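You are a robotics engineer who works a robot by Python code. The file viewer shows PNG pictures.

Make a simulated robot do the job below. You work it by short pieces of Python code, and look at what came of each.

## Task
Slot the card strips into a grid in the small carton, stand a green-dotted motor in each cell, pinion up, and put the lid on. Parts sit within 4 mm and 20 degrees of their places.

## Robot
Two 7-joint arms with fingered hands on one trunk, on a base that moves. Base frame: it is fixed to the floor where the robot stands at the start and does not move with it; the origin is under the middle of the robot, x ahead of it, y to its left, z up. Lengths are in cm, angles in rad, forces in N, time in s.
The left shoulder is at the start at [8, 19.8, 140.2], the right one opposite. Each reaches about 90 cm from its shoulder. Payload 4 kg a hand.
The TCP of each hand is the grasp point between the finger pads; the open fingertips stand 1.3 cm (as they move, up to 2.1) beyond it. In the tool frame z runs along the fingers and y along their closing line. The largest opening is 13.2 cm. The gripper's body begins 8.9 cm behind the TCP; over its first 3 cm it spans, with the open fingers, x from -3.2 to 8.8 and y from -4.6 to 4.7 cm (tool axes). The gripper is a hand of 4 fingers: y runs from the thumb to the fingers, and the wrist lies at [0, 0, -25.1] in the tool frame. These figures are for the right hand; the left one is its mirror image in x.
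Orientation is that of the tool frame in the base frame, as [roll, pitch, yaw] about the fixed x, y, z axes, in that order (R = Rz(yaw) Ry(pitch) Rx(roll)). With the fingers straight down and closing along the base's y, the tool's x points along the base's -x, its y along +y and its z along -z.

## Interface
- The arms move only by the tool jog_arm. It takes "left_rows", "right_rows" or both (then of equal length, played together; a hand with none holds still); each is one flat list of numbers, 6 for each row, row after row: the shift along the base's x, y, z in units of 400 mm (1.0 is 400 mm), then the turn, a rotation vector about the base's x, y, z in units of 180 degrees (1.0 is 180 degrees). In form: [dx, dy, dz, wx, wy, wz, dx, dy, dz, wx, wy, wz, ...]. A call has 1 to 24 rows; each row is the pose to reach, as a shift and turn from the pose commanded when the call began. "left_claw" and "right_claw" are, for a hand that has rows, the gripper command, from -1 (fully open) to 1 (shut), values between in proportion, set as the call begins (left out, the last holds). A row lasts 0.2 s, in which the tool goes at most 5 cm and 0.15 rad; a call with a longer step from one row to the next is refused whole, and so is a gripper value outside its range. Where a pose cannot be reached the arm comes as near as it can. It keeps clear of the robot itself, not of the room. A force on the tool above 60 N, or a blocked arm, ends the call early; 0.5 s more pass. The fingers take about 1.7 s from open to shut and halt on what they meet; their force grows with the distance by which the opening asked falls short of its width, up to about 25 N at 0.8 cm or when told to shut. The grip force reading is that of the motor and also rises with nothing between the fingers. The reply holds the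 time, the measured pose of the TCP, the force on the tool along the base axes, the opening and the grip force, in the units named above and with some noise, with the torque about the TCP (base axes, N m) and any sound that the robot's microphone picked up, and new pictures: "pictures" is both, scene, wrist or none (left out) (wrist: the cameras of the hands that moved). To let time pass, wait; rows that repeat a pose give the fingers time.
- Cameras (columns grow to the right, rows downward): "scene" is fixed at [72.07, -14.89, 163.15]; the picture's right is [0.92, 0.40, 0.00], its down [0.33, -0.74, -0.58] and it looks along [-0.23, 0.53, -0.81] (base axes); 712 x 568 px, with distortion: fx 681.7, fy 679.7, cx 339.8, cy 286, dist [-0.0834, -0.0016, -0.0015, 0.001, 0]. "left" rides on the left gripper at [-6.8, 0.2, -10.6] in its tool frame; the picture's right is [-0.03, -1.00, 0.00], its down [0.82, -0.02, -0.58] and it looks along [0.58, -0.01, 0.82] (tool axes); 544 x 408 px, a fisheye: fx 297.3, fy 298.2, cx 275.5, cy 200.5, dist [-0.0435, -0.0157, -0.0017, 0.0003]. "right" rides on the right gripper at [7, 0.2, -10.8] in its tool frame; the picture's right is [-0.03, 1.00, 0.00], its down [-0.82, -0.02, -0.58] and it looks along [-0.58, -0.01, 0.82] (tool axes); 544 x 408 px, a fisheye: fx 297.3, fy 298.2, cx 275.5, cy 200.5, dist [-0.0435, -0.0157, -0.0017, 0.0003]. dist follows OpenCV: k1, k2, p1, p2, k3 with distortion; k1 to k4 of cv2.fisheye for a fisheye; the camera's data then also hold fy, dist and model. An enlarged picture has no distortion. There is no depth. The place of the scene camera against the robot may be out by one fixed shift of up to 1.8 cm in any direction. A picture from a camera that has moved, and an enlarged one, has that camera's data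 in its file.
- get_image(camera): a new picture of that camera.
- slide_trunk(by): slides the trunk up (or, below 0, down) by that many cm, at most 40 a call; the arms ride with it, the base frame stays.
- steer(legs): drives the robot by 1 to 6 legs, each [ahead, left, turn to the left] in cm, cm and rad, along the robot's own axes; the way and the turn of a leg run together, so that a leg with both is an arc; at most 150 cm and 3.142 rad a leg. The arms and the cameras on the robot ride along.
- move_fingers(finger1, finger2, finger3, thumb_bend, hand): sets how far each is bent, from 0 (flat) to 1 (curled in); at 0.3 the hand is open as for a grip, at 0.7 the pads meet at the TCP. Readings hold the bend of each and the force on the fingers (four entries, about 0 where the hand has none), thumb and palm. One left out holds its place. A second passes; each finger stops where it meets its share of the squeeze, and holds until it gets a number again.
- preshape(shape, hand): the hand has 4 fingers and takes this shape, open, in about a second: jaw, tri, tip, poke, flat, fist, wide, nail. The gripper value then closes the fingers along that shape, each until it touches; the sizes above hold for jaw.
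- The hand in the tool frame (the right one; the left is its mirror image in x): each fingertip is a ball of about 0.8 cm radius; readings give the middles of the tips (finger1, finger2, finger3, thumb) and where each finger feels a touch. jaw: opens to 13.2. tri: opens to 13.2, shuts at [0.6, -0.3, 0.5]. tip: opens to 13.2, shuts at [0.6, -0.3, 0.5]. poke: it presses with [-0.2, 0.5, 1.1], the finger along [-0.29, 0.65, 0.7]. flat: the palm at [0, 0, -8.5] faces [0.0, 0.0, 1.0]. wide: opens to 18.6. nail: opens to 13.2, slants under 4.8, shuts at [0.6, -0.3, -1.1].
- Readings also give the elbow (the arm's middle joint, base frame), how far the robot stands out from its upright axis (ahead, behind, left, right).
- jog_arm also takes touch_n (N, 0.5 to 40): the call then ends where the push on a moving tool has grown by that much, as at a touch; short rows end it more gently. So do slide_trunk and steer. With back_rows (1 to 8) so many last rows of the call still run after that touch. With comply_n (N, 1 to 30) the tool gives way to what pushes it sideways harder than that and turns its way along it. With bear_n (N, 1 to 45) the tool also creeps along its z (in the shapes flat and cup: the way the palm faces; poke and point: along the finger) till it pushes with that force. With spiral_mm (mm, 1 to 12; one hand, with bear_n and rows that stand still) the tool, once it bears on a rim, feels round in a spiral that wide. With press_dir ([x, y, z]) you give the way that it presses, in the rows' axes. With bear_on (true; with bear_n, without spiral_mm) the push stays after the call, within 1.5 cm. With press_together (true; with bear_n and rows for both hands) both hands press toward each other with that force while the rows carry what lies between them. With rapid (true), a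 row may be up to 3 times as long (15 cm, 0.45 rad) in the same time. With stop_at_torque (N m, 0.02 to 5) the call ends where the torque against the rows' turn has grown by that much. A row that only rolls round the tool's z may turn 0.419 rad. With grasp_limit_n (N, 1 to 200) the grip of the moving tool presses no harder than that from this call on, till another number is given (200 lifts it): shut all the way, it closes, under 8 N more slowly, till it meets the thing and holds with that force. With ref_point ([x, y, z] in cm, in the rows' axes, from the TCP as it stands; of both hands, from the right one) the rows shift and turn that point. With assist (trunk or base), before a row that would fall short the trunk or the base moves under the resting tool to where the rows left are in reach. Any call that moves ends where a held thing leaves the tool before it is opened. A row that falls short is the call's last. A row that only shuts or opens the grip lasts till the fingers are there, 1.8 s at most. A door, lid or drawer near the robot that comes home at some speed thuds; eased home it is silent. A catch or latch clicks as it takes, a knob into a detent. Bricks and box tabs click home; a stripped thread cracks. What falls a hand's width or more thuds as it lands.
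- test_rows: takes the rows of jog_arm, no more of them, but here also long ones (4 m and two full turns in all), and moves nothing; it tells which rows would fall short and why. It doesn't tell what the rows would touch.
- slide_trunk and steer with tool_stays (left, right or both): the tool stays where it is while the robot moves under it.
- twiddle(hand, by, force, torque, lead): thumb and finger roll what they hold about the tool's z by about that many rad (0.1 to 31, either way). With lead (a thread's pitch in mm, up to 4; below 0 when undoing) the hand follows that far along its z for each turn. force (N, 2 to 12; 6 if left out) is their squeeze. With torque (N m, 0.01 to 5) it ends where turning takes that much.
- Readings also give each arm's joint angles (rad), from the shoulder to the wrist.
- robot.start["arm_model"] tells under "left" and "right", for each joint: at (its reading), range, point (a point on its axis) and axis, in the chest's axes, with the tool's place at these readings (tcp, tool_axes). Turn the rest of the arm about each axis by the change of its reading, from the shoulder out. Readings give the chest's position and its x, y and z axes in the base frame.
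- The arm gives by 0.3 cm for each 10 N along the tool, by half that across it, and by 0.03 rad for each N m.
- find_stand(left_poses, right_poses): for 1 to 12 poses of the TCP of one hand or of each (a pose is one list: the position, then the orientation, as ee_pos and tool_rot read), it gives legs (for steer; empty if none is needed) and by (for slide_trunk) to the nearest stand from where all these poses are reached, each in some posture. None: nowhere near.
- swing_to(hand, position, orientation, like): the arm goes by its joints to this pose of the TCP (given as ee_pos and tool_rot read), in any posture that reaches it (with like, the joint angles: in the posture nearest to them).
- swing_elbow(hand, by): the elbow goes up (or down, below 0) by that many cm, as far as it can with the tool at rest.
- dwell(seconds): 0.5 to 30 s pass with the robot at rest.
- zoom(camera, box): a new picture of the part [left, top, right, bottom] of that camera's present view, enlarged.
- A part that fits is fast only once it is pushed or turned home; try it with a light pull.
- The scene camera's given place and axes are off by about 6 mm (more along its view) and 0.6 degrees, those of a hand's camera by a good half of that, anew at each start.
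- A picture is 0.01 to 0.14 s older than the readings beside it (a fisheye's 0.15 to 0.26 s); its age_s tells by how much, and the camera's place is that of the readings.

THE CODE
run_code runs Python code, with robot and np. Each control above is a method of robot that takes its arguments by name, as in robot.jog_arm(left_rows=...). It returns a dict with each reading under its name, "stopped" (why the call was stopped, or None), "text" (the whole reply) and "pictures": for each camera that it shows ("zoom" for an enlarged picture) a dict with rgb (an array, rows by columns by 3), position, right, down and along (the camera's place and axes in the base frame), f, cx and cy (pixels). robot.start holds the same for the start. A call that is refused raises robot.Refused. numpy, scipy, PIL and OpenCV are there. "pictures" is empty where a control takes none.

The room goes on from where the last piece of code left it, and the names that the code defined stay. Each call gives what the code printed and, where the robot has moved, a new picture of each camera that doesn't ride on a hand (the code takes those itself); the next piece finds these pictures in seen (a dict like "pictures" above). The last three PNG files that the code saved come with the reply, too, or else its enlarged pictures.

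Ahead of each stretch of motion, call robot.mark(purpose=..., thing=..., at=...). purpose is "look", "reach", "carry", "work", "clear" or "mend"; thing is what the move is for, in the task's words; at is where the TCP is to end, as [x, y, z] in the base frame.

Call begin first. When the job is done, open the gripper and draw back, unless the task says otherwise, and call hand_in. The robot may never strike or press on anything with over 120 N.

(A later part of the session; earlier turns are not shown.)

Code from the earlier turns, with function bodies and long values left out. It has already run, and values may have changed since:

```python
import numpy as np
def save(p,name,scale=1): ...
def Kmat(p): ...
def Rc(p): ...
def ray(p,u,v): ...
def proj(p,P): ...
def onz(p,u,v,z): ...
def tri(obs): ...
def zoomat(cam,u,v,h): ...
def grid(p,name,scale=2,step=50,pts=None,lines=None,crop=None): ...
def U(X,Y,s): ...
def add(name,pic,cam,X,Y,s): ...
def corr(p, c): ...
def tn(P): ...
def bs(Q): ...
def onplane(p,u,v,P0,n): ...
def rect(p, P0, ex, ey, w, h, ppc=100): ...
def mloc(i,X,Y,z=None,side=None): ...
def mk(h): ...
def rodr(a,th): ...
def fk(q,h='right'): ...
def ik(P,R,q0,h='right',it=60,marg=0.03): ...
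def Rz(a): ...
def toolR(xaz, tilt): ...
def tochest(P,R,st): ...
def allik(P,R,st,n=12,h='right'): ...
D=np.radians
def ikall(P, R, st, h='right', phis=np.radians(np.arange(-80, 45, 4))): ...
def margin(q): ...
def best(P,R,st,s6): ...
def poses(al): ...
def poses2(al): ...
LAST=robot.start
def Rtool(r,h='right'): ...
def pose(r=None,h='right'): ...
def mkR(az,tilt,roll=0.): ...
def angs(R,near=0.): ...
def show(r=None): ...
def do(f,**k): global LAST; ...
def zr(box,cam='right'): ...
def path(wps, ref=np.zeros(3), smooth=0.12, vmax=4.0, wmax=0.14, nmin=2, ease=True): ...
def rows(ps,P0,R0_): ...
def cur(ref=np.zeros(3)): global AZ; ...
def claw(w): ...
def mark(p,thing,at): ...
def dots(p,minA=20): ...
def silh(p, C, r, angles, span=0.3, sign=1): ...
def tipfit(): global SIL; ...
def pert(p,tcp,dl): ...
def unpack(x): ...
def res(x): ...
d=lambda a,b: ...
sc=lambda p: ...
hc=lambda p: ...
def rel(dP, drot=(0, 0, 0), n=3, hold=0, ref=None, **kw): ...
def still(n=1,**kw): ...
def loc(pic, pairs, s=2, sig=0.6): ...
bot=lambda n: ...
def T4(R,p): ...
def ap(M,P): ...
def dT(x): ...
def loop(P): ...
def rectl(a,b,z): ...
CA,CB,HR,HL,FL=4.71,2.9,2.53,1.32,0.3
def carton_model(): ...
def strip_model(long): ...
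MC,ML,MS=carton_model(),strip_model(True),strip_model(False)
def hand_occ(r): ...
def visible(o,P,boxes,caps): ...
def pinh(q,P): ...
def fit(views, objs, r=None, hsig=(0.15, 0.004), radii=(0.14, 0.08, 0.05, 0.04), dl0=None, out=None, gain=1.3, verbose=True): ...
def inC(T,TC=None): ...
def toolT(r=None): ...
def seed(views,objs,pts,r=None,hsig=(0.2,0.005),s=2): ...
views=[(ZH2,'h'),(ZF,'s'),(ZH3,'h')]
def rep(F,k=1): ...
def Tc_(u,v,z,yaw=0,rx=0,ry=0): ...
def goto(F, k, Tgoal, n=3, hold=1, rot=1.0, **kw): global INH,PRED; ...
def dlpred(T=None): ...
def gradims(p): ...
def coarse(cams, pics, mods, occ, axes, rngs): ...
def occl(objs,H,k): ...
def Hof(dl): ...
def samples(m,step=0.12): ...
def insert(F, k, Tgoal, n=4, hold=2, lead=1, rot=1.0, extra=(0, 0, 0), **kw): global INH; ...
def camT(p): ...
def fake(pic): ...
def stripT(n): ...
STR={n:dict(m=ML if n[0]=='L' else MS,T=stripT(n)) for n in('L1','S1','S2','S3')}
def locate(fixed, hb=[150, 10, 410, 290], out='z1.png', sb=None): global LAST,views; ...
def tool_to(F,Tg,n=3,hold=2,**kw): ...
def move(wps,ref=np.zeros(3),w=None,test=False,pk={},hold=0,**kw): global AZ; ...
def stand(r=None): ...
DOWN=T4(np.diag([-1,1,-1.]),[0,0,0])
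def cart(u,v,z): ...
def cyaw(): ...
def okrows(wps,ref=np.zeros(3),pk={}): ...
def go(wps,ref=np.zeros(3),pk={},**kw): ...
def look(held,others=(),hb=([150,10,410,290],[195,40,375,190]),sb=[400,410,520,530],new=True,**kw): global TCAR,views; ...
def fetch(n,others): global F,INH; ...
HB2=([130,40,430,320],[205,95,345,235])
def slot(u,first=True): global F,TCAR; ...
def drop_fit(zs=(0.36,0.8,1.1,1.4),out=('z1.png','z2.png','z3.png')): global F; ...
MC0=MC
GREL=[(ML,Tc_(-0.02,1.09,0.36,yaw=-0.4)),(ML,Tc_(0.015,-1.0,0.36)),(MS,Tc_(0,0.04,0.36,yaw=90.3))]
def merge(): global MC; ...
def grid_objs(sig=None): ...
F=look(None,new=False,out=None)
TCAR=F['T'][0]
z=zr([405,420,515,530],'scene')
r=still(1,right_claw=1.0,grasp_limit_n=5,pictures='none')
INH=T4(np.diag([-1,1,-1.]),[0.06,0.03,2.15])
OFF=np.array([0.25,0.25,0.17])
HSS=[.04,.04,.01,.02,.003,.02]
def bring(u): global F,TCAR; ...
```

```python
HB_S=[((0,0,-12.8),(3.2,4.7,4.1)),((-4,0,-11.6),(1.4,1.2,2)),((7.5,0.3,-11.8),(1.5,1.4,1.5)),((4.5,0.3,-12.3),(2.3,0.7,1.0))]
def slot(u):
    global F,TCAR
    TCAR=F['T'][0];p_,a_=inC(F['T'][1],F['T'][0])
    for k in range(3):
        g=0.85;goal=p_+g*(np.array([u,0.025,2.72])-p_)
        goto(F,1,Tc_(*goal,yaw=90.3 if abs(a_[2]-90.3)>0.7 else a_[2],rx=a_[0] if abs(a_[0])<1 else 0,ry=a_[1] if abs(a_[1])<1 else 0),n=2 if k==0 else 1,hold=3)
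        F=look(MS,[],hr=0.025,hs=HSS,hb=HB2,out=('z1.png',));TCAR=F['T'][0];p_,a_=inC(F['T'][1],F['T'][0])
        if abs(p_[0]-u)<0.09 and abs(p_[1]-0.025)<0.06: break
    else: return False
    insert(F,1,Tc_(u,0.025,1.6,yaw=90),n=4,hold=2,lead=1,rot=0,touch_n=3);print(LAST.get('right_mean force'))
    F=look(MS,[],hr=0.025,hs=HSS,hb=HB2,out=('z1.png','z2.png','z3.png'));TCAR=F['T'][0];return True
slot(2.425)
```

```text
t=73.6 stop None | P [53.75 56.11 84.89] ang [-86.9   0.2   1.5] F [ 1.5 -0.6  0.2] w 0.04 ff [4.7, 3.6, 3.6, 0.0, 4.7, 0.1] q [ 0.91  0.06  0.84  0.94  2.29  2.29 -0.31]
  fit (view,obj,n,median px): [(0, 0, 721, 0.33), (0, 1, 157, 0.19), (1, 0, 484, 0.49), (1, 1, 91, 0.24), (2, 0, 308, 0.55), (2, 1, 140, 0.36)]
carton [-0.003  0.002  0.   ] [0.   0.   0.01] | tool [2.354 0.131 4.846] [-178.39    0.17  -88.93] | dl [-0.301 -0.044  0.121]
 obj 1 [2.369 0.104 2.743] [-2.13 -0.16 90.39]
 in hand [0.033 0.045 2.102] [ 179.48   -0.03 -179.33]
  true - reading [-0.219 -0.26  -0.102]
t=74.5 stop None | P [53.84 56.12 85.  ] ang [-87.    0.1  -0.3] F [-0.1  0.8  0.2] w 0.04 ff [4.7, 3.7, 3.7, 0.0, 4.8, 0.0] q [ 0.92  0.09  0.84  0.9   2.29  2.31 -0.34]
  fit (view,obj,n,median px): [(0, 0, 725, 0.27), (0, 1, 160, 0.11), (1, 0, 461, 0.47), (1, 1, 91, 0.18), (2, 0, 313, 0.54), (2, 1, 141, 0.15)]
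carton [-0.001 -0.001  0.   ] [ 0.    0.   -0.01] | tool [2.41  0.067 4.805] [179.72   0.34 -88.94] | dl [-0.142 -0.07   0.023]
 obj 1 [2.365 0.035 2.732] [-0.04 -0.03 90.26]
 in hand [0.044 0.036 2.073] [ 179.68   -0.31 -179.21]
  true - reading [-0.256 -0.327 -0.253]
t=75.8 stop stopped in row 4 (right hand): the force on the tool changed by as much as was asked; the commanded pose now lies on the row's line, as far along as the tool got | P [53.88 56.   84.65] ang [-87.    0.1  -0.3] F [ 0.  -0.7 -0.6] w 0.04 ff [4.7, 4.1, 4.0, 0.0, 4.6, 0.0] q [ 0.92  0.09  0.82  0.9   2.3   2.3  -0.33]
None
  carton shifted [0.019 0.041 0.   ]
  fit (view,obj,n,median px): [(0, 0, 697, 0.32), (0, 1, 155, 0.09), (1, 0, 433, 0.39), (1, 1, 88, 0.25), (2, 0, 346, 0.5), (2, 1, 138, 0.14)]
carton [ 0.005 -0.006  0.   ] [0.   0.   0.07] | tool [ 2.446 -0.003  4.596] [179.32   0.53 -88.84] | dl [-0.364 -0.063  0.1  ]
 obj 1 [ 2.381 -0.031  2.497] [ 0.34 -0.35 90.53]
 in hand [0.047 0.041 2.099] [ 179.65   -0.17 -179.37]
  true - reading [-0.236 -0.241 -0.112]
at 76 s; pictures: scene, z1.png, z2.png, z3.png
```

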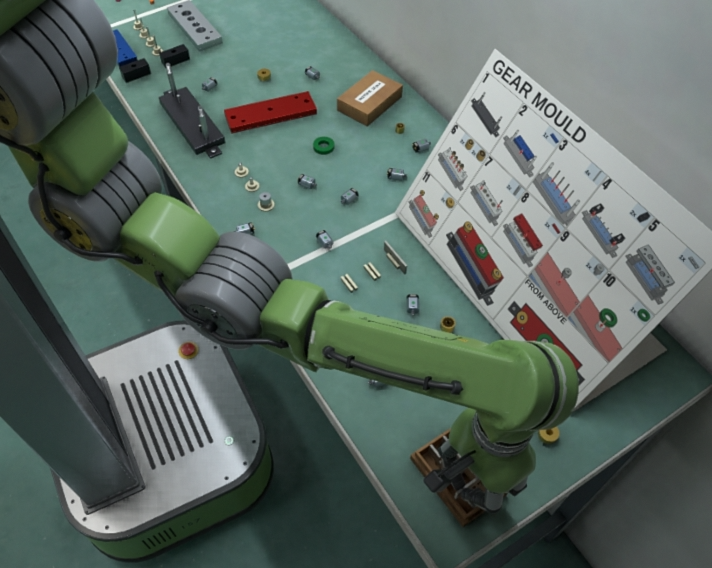

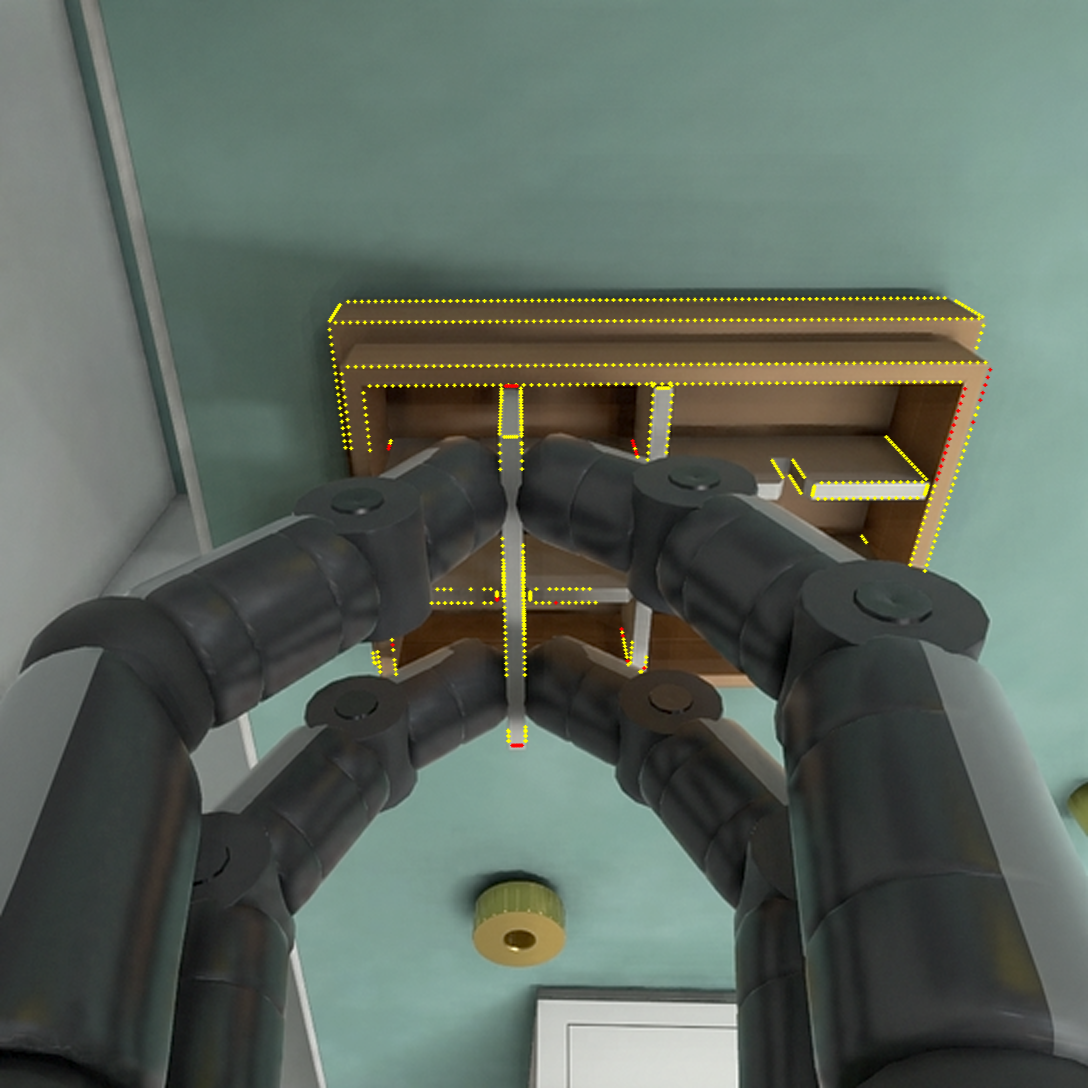

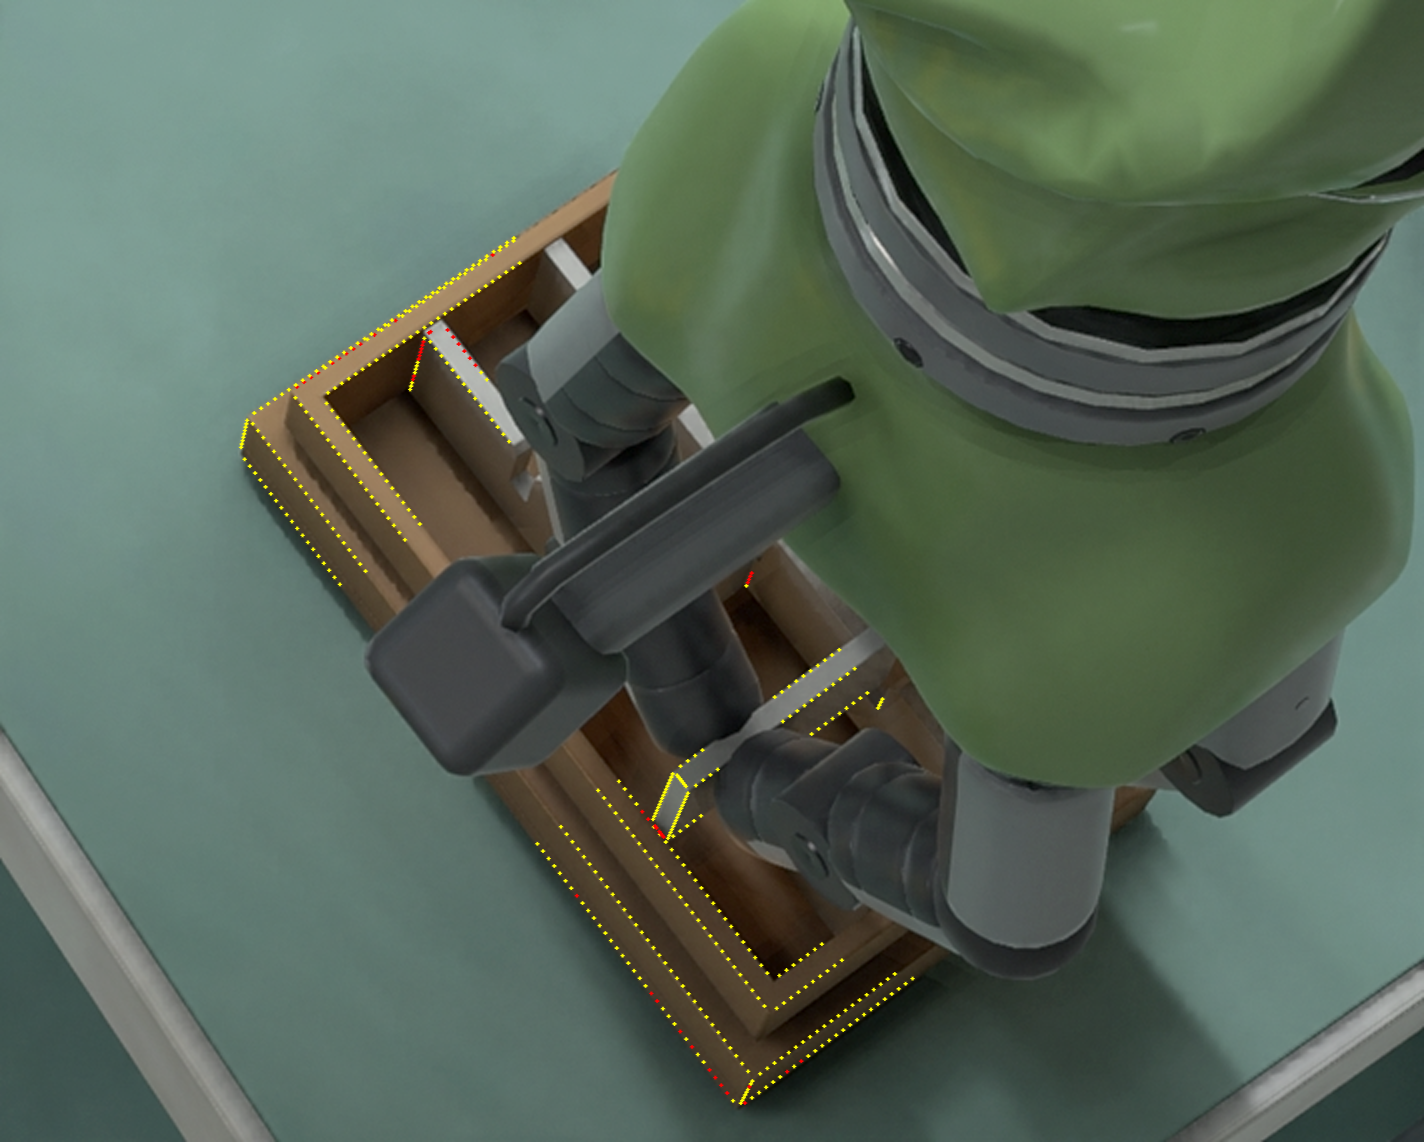

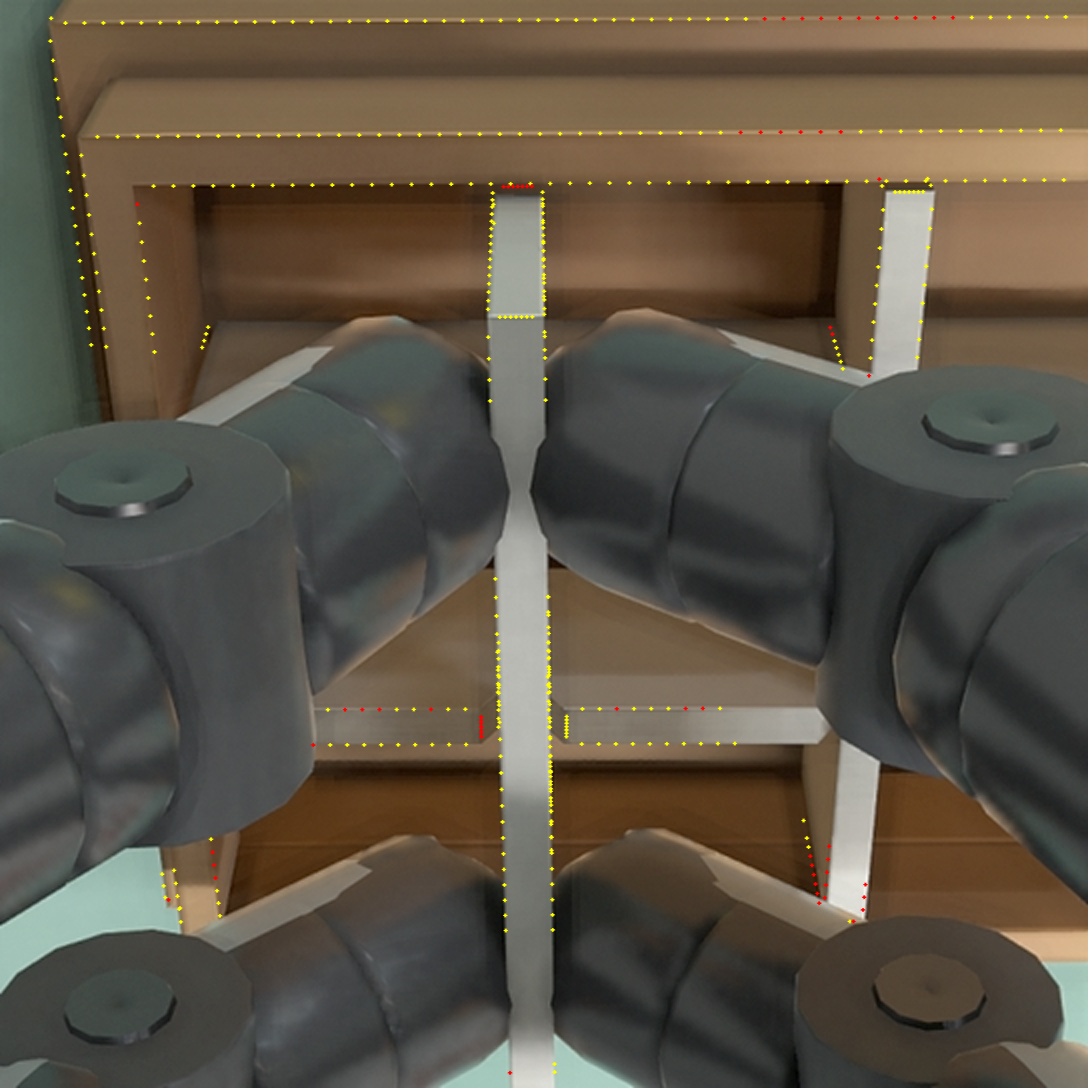

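```python
r=insert(F,1,Tc_(2.42,-0.06,1.6,yaw=90),n=4,hold=2,lead=1,rot=0,touch_n=3)
F=look(MS,[],hr=0.025,hs=HSS,hb=HB2,out=(None,'z2.png','z3.png'));TCAR=F['T'][0]
```

```text
t=77.4 stop None | P [53.97 55.91 83.78] ang [-87.    0.1  -0.3] F [ 0.5  0.2 -0.8] w 0.04 ff [4.6, 4.0, 4.0, 0.0, 4.6, 0.0] q [ 0.93  0.1   0.79  0.91  2.32  2.27 -0.31]
  fit (view,obj,n,median px): [(0, 0, 619, 0.3), (0, 1, 130, 0.12), (1, 0, 401, 0.39), (1, 1, 66, 0.26), (2, 0, 323, 0.3), (2, 1, 112, 0.1)]
carton [0.    0.004 0.   ] [0.   0.   0.03] | tool [ 2.514 -0.058  3.607] [179.47   0.44 -88.91] | dl [-0.304  0.012  0.014]
 obj 1 [ 2.453 -0.088  1.53 ] [ 0.21 -0.41 90.49]
 in hand [0.045 0.042 2.078] [ 179.67   -0.03 -179.4 ]
  true - reading [-0.256 -0.193 -0.231]
at 77 s; pictures: scene, z2.png, z3.png
```

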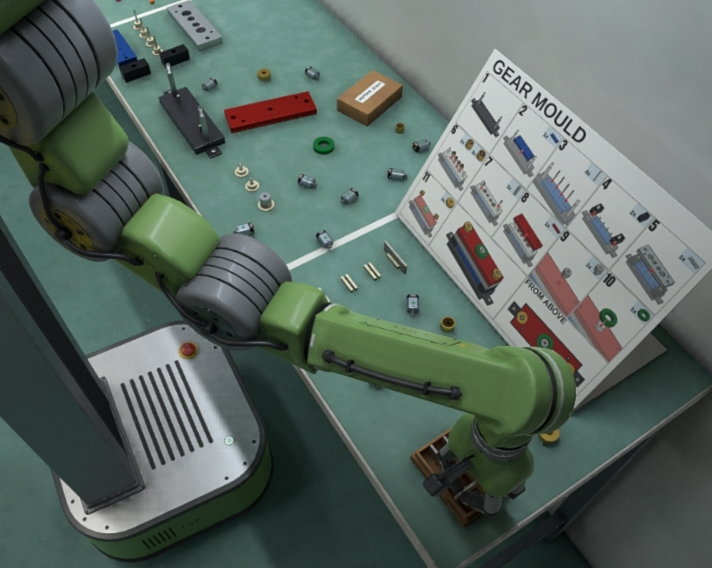

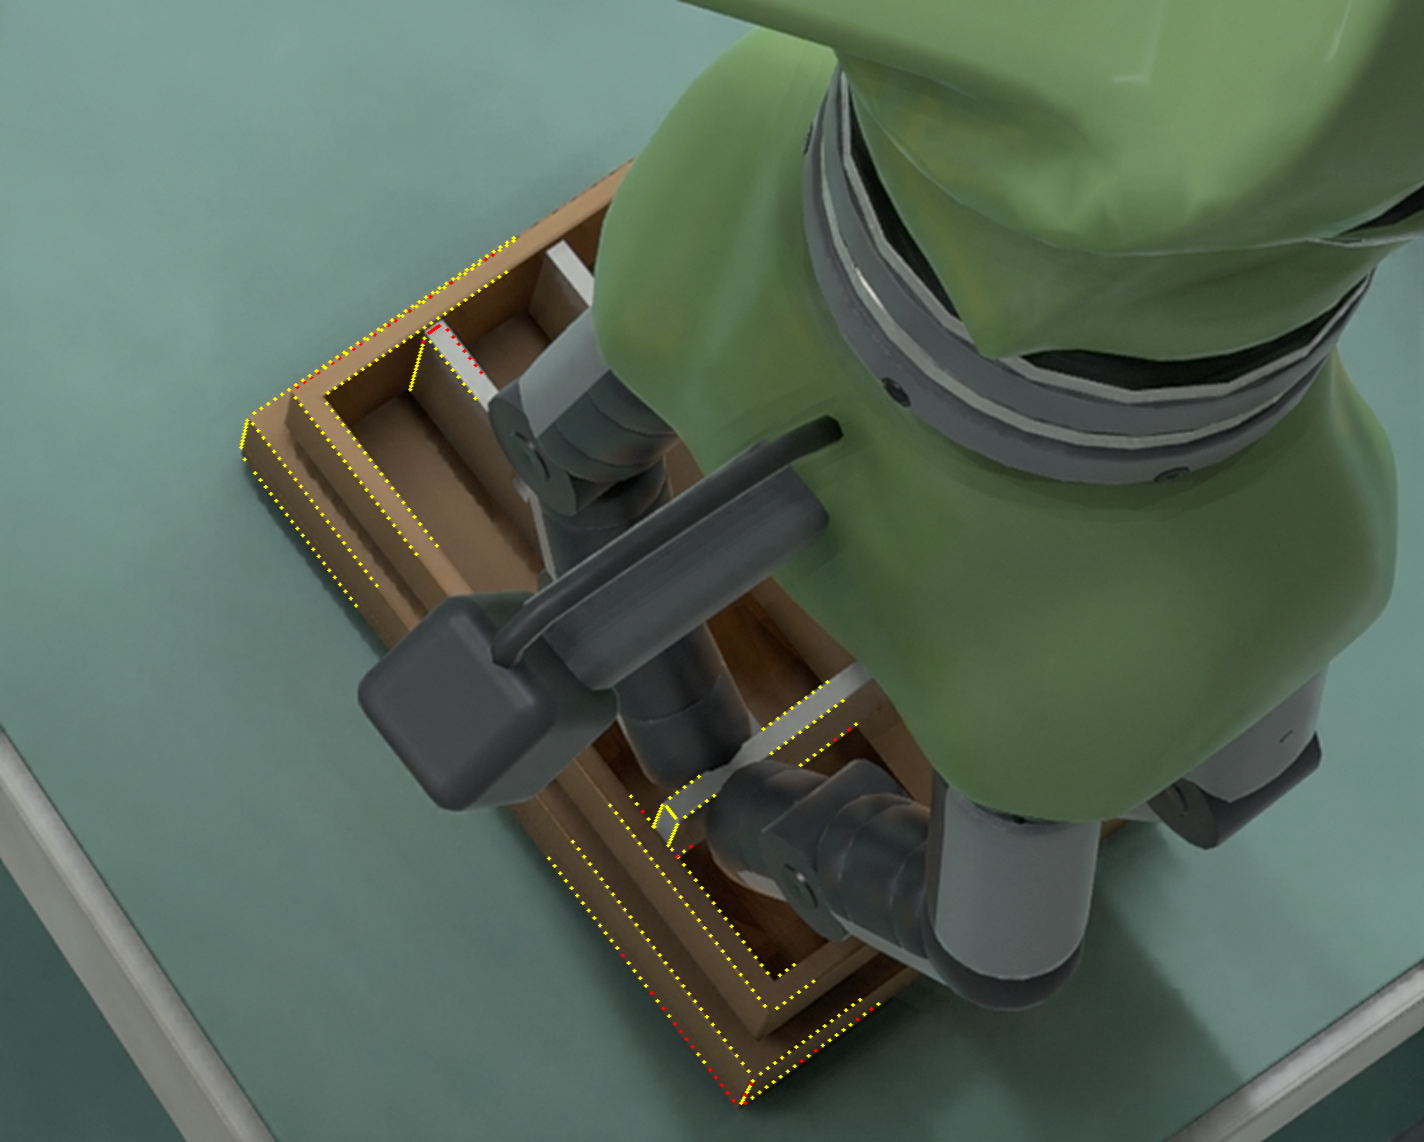

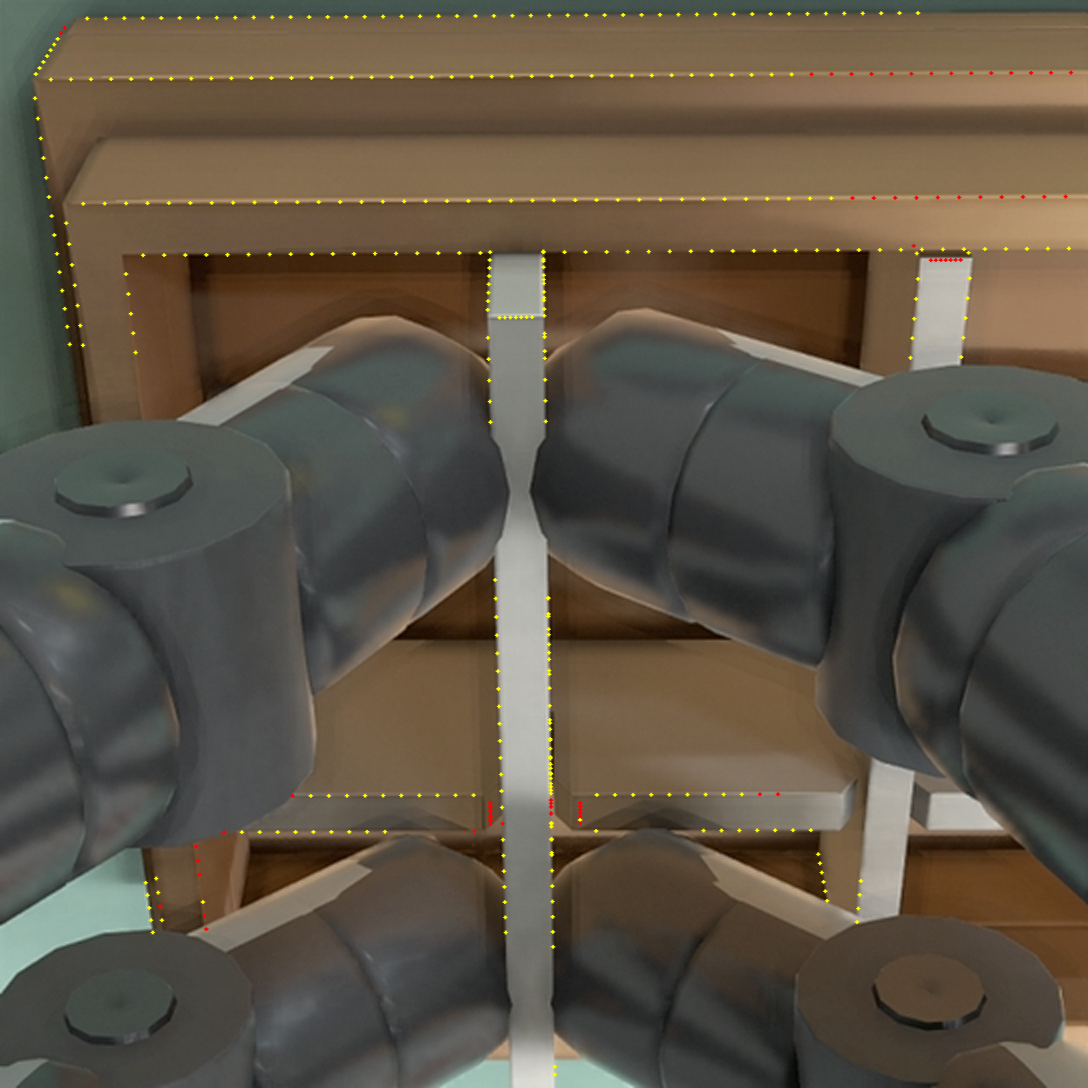

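```python
mark('clear','short card strip',cart(2.45,0,3.6))
r=rel([-0.02,0.07,0],n=1,hold=1,pictures='none')
r=still(2,right_claw=claw(0.75),pictures='none')
GREL.append((MS,Tc_(2.425,0.03,0.36,yaw=90.3)));merge()
F=look(None,[],hb=HB2,out=(None,'z2.png','z3.png'));TCAR=F['T'][0]
```

```text
t=77.9 stop None | P [53.98 56.11 83.61] ang [-87.    0.1  -0.3] F [-0.1  0.   0. ] w 0.04 ff [4.7, 4.0, 4.1, 0.1, 4.7, 0.0] q [ 0.92  0.1   0.79  0.9   2.33  2.26 -0.3 ]
t=79.2 stop None | P [53.98 56.13 83.61] ang [-87.    0.1  -0.3] F [ 0.7  0.2 -0.4] w 0.81 ff [0.1, 0.0, 0.0, 0.0, 0.0, 0.0] q [ 0.92  0.1   0.79  0.9   2.33  2.26 -0.3 ]
  carton shifted [-0.003  0.08   0.   ]
  fit (view,obj,n,median px): [(0, 0, 809, 0.32), (1, 0, 485, 0.43), (2, 0, 495, 0.5)]
carton [-0.    -0.016  0.   ] [0.   0.   0.28] | tool [2.506 0.008 3.526] [179.27   0.45 -89.1 ] | dl [-0.333 -0.071  0.018]
  true - reading [-0.276 -0.273 -0.142]
at 79 s; pictures: scene, z2.png, z3.png
```

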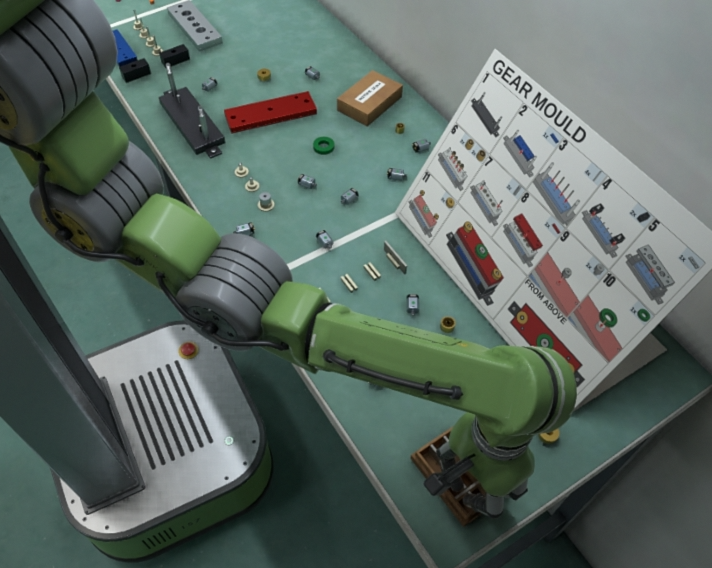

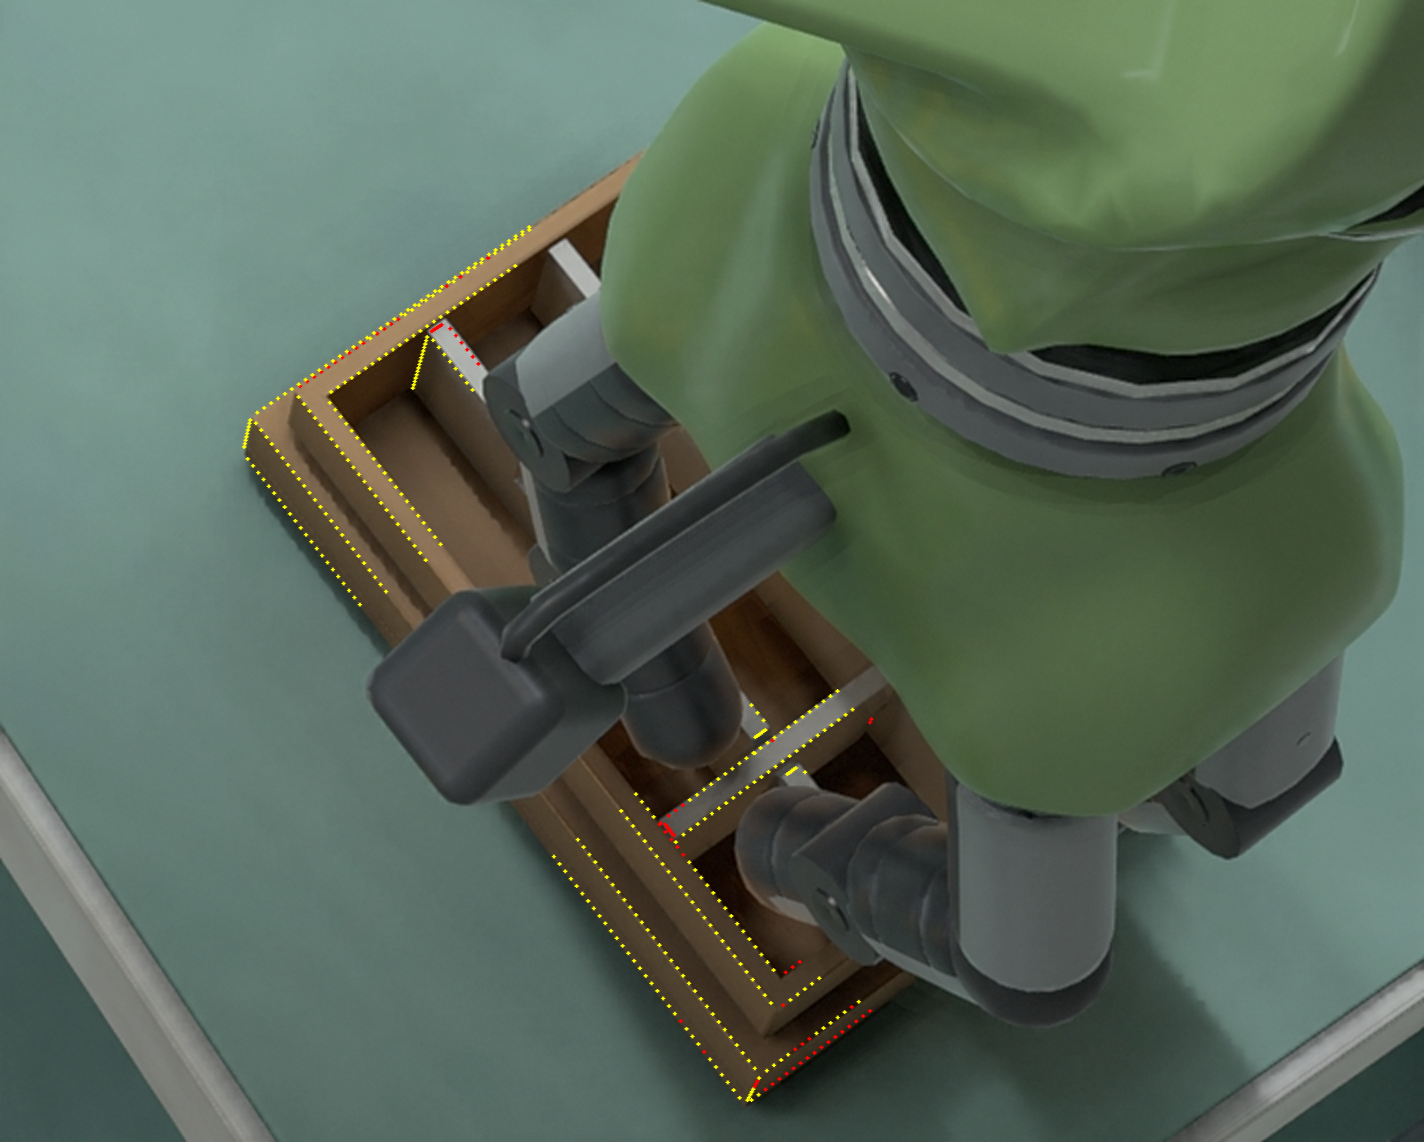

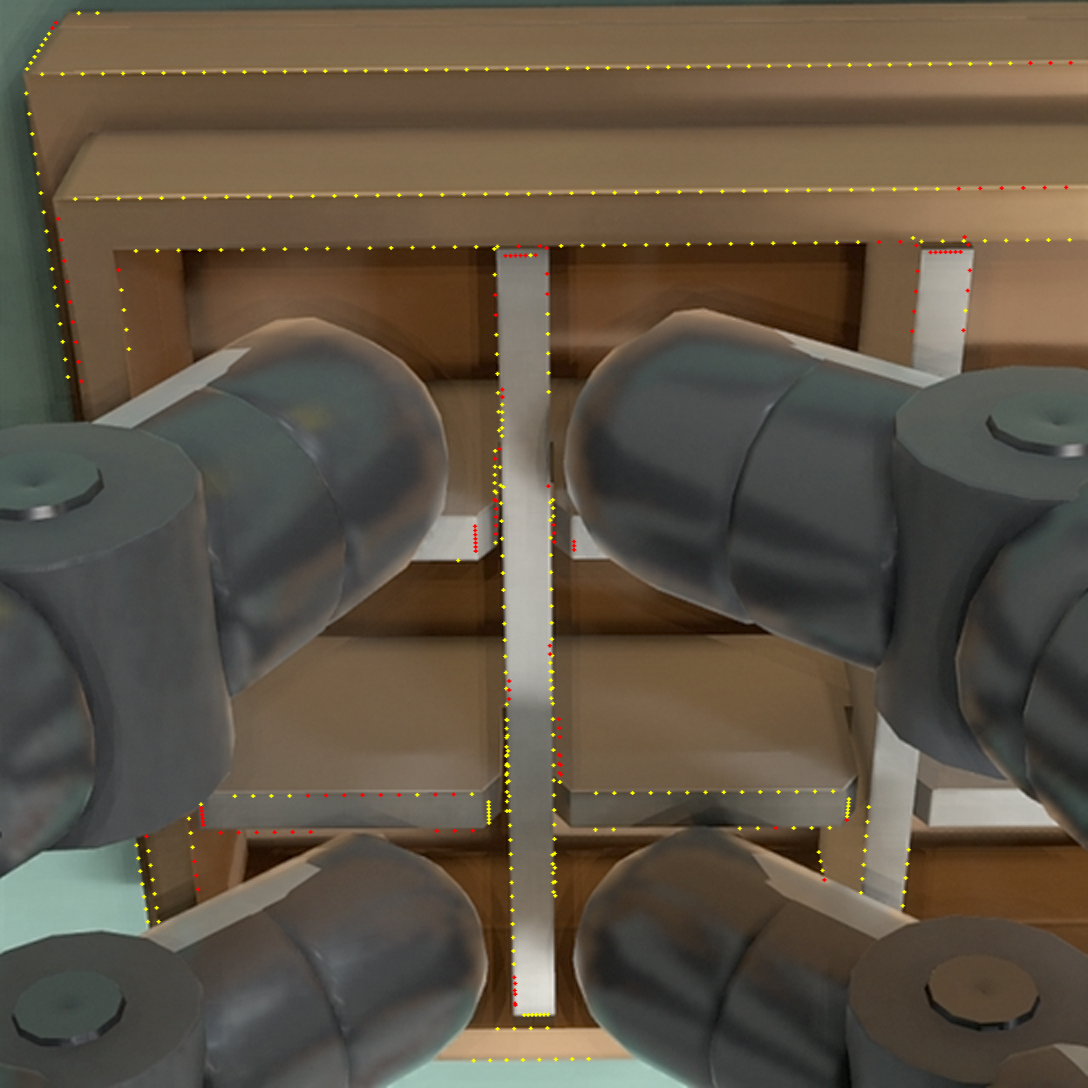

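```python
def fetch(n,others):
    global INH,F
    c=cur();s=tn(STR[n]['T'][:3,3]);mark('reach','short card strip',[s[0],s[1],82.3])
    go([[c[0],c[1],86,c[3],0],[c[0]-3,c[1]+1.5,87,c[3]+(D(-180)-c[3])*0.1,0],[s[0]+4,s[1]-1,87,D(-180),0],[s[0]+0.1,s[1]+0.2,84.2,D(-180),0]],pk=dict(smooth=0.04,vmax=3.5),hold=2)
    F=locate([STR[k] for k in [n]+others],out=None);p_,a_=inC(F['tool'],F['T'][0])
    tool_to(F,STR[n]['T']@Tc_(0.3*p_[0],0.3*p_[1],2.3)@DOWN,n=3,hold=2,right_claw=claw(1.4))
    F=locate([STR[k] for k in [n]+others],out='z2.png');p_,a_=inC(F['tool'],F['T'][0])
    assert 2.1<p_[2]<2.46
    if abs(p_[1])>0.15: rel([0,-p_[1]*0.9,0],n=1,hold=1,pictures='none')
    r=still(1,right_claw=1.0,grasp_limit_n=5,pictures='none');print(r['right_fingertips'],r.get('right_touch'))
    INH=T4(np.diag([-1,1,-1.]),[p_[0],0.04,p_[2]-0.12]);assert min(r['right_finger forces'][:3])>2
fetch('S3',[])
bring(-2.425)
```

```text
t=83.5 stop None | P [18.91 68.52 84.34] ang [179.8  -0.   -0. ] F [-0.8 -0.3 -0.8] w 0.83 ff [0.0, 0.0, 0.0, 0.1, 0.1, 0.0] q [ 0.05 -0.05  0.47  1.6   1.98  2.72  1.85]
  fit (view,obj,n,median px): [(0, 0, 175, 0.3)]
  tool [-0.066 -0.19   4.124] [179.99   0.01 179.88] dl [-0.058 -0.173  0.053] sd [0.034 0.026 0.128] true - reading [-0.347 -0.262 -0.274]
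t=84.6 stop None | P [18.78 68.52 82.33] ang [179.8  -0.1  -0. ] F [-0.7  0.4 -0.1] w 1.48 ff [0.0, 0.0, 0.0, 0.1, 0.0, 0.1] q [ 0.05 -0.02  0.37  1.62  2.07  2.61  1.95]
  fit (view,obj,n,median px): [(0, 0, 222, 0.19)]
  tool [ 0.    -0.081  2.444] [179.68   0.08 179.95] dl [ 0.069 -0.277  0.147] sd [0.016 0.012 0.042] true - reading [-0.151 -0.149  0.056]
t=85.8 stop None | P [18.78 68.54 82.31] ang [179.8  -0.1  -0. ] F [-1.1  0.8  0.2] w 0.01 ff [3.9, 4.7, 4.1, 0.1, 4.0, 0.0] q [ 0.05 -0.02  0.37  1.62  2.07  2.61  1.95]
[[1.78, 0.87, 0.56], [-1.81, 0.87, 0.48], [-1.78, -0.74, 0.49], [1.88, -0.7, 0.49]] [[1.79, 0.21, 0.5], [-1.77, 0.13, 0.56], [-1.8, -0.12, 0.5], [1.71, -0.1, 0.52]]
t=90.2 stop None | P [48.95 56.1  85.26] ang [-87.4   0.2   0.1] F [-0.3  0.4  1.1] w 0.01 ff [3.9, 4.6, 4.5, 0.1, 3.8, 0.1] q [ 0.86 -0.1   0.92  1.04  2.23  2.39 -0.32]
  carton shifted [0.02  0.001 0.   ]
  fit (view,obj,n,median px): [(0, 0, 735, 0.3), (0, 1, 142, 0.18), (1, 0, 992, 0.39), (1, 1, 32, 0.64), (2, 0, 278, 0.44), (2, 1, 131, 0.14)]
carton [0.008 0.008 0.   ] [ 0.    0.   -0.05] | tool [-2.392  0.158  5.196] [179.52   0.21 -89.49] | dl [-0.042 -0.048 -0.02 ]
 obj 1 [-2.51   0.055  2.942] [ 2.59 -0.05 89.91]
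 in hand [0.11  0.101 2.255] [-177.89   -0.16 -179.39]
  true - reading [-0.117 -0.285 -0.122]
at 90 s; pictures: scene, z1.png, z2.png, z3.png
```

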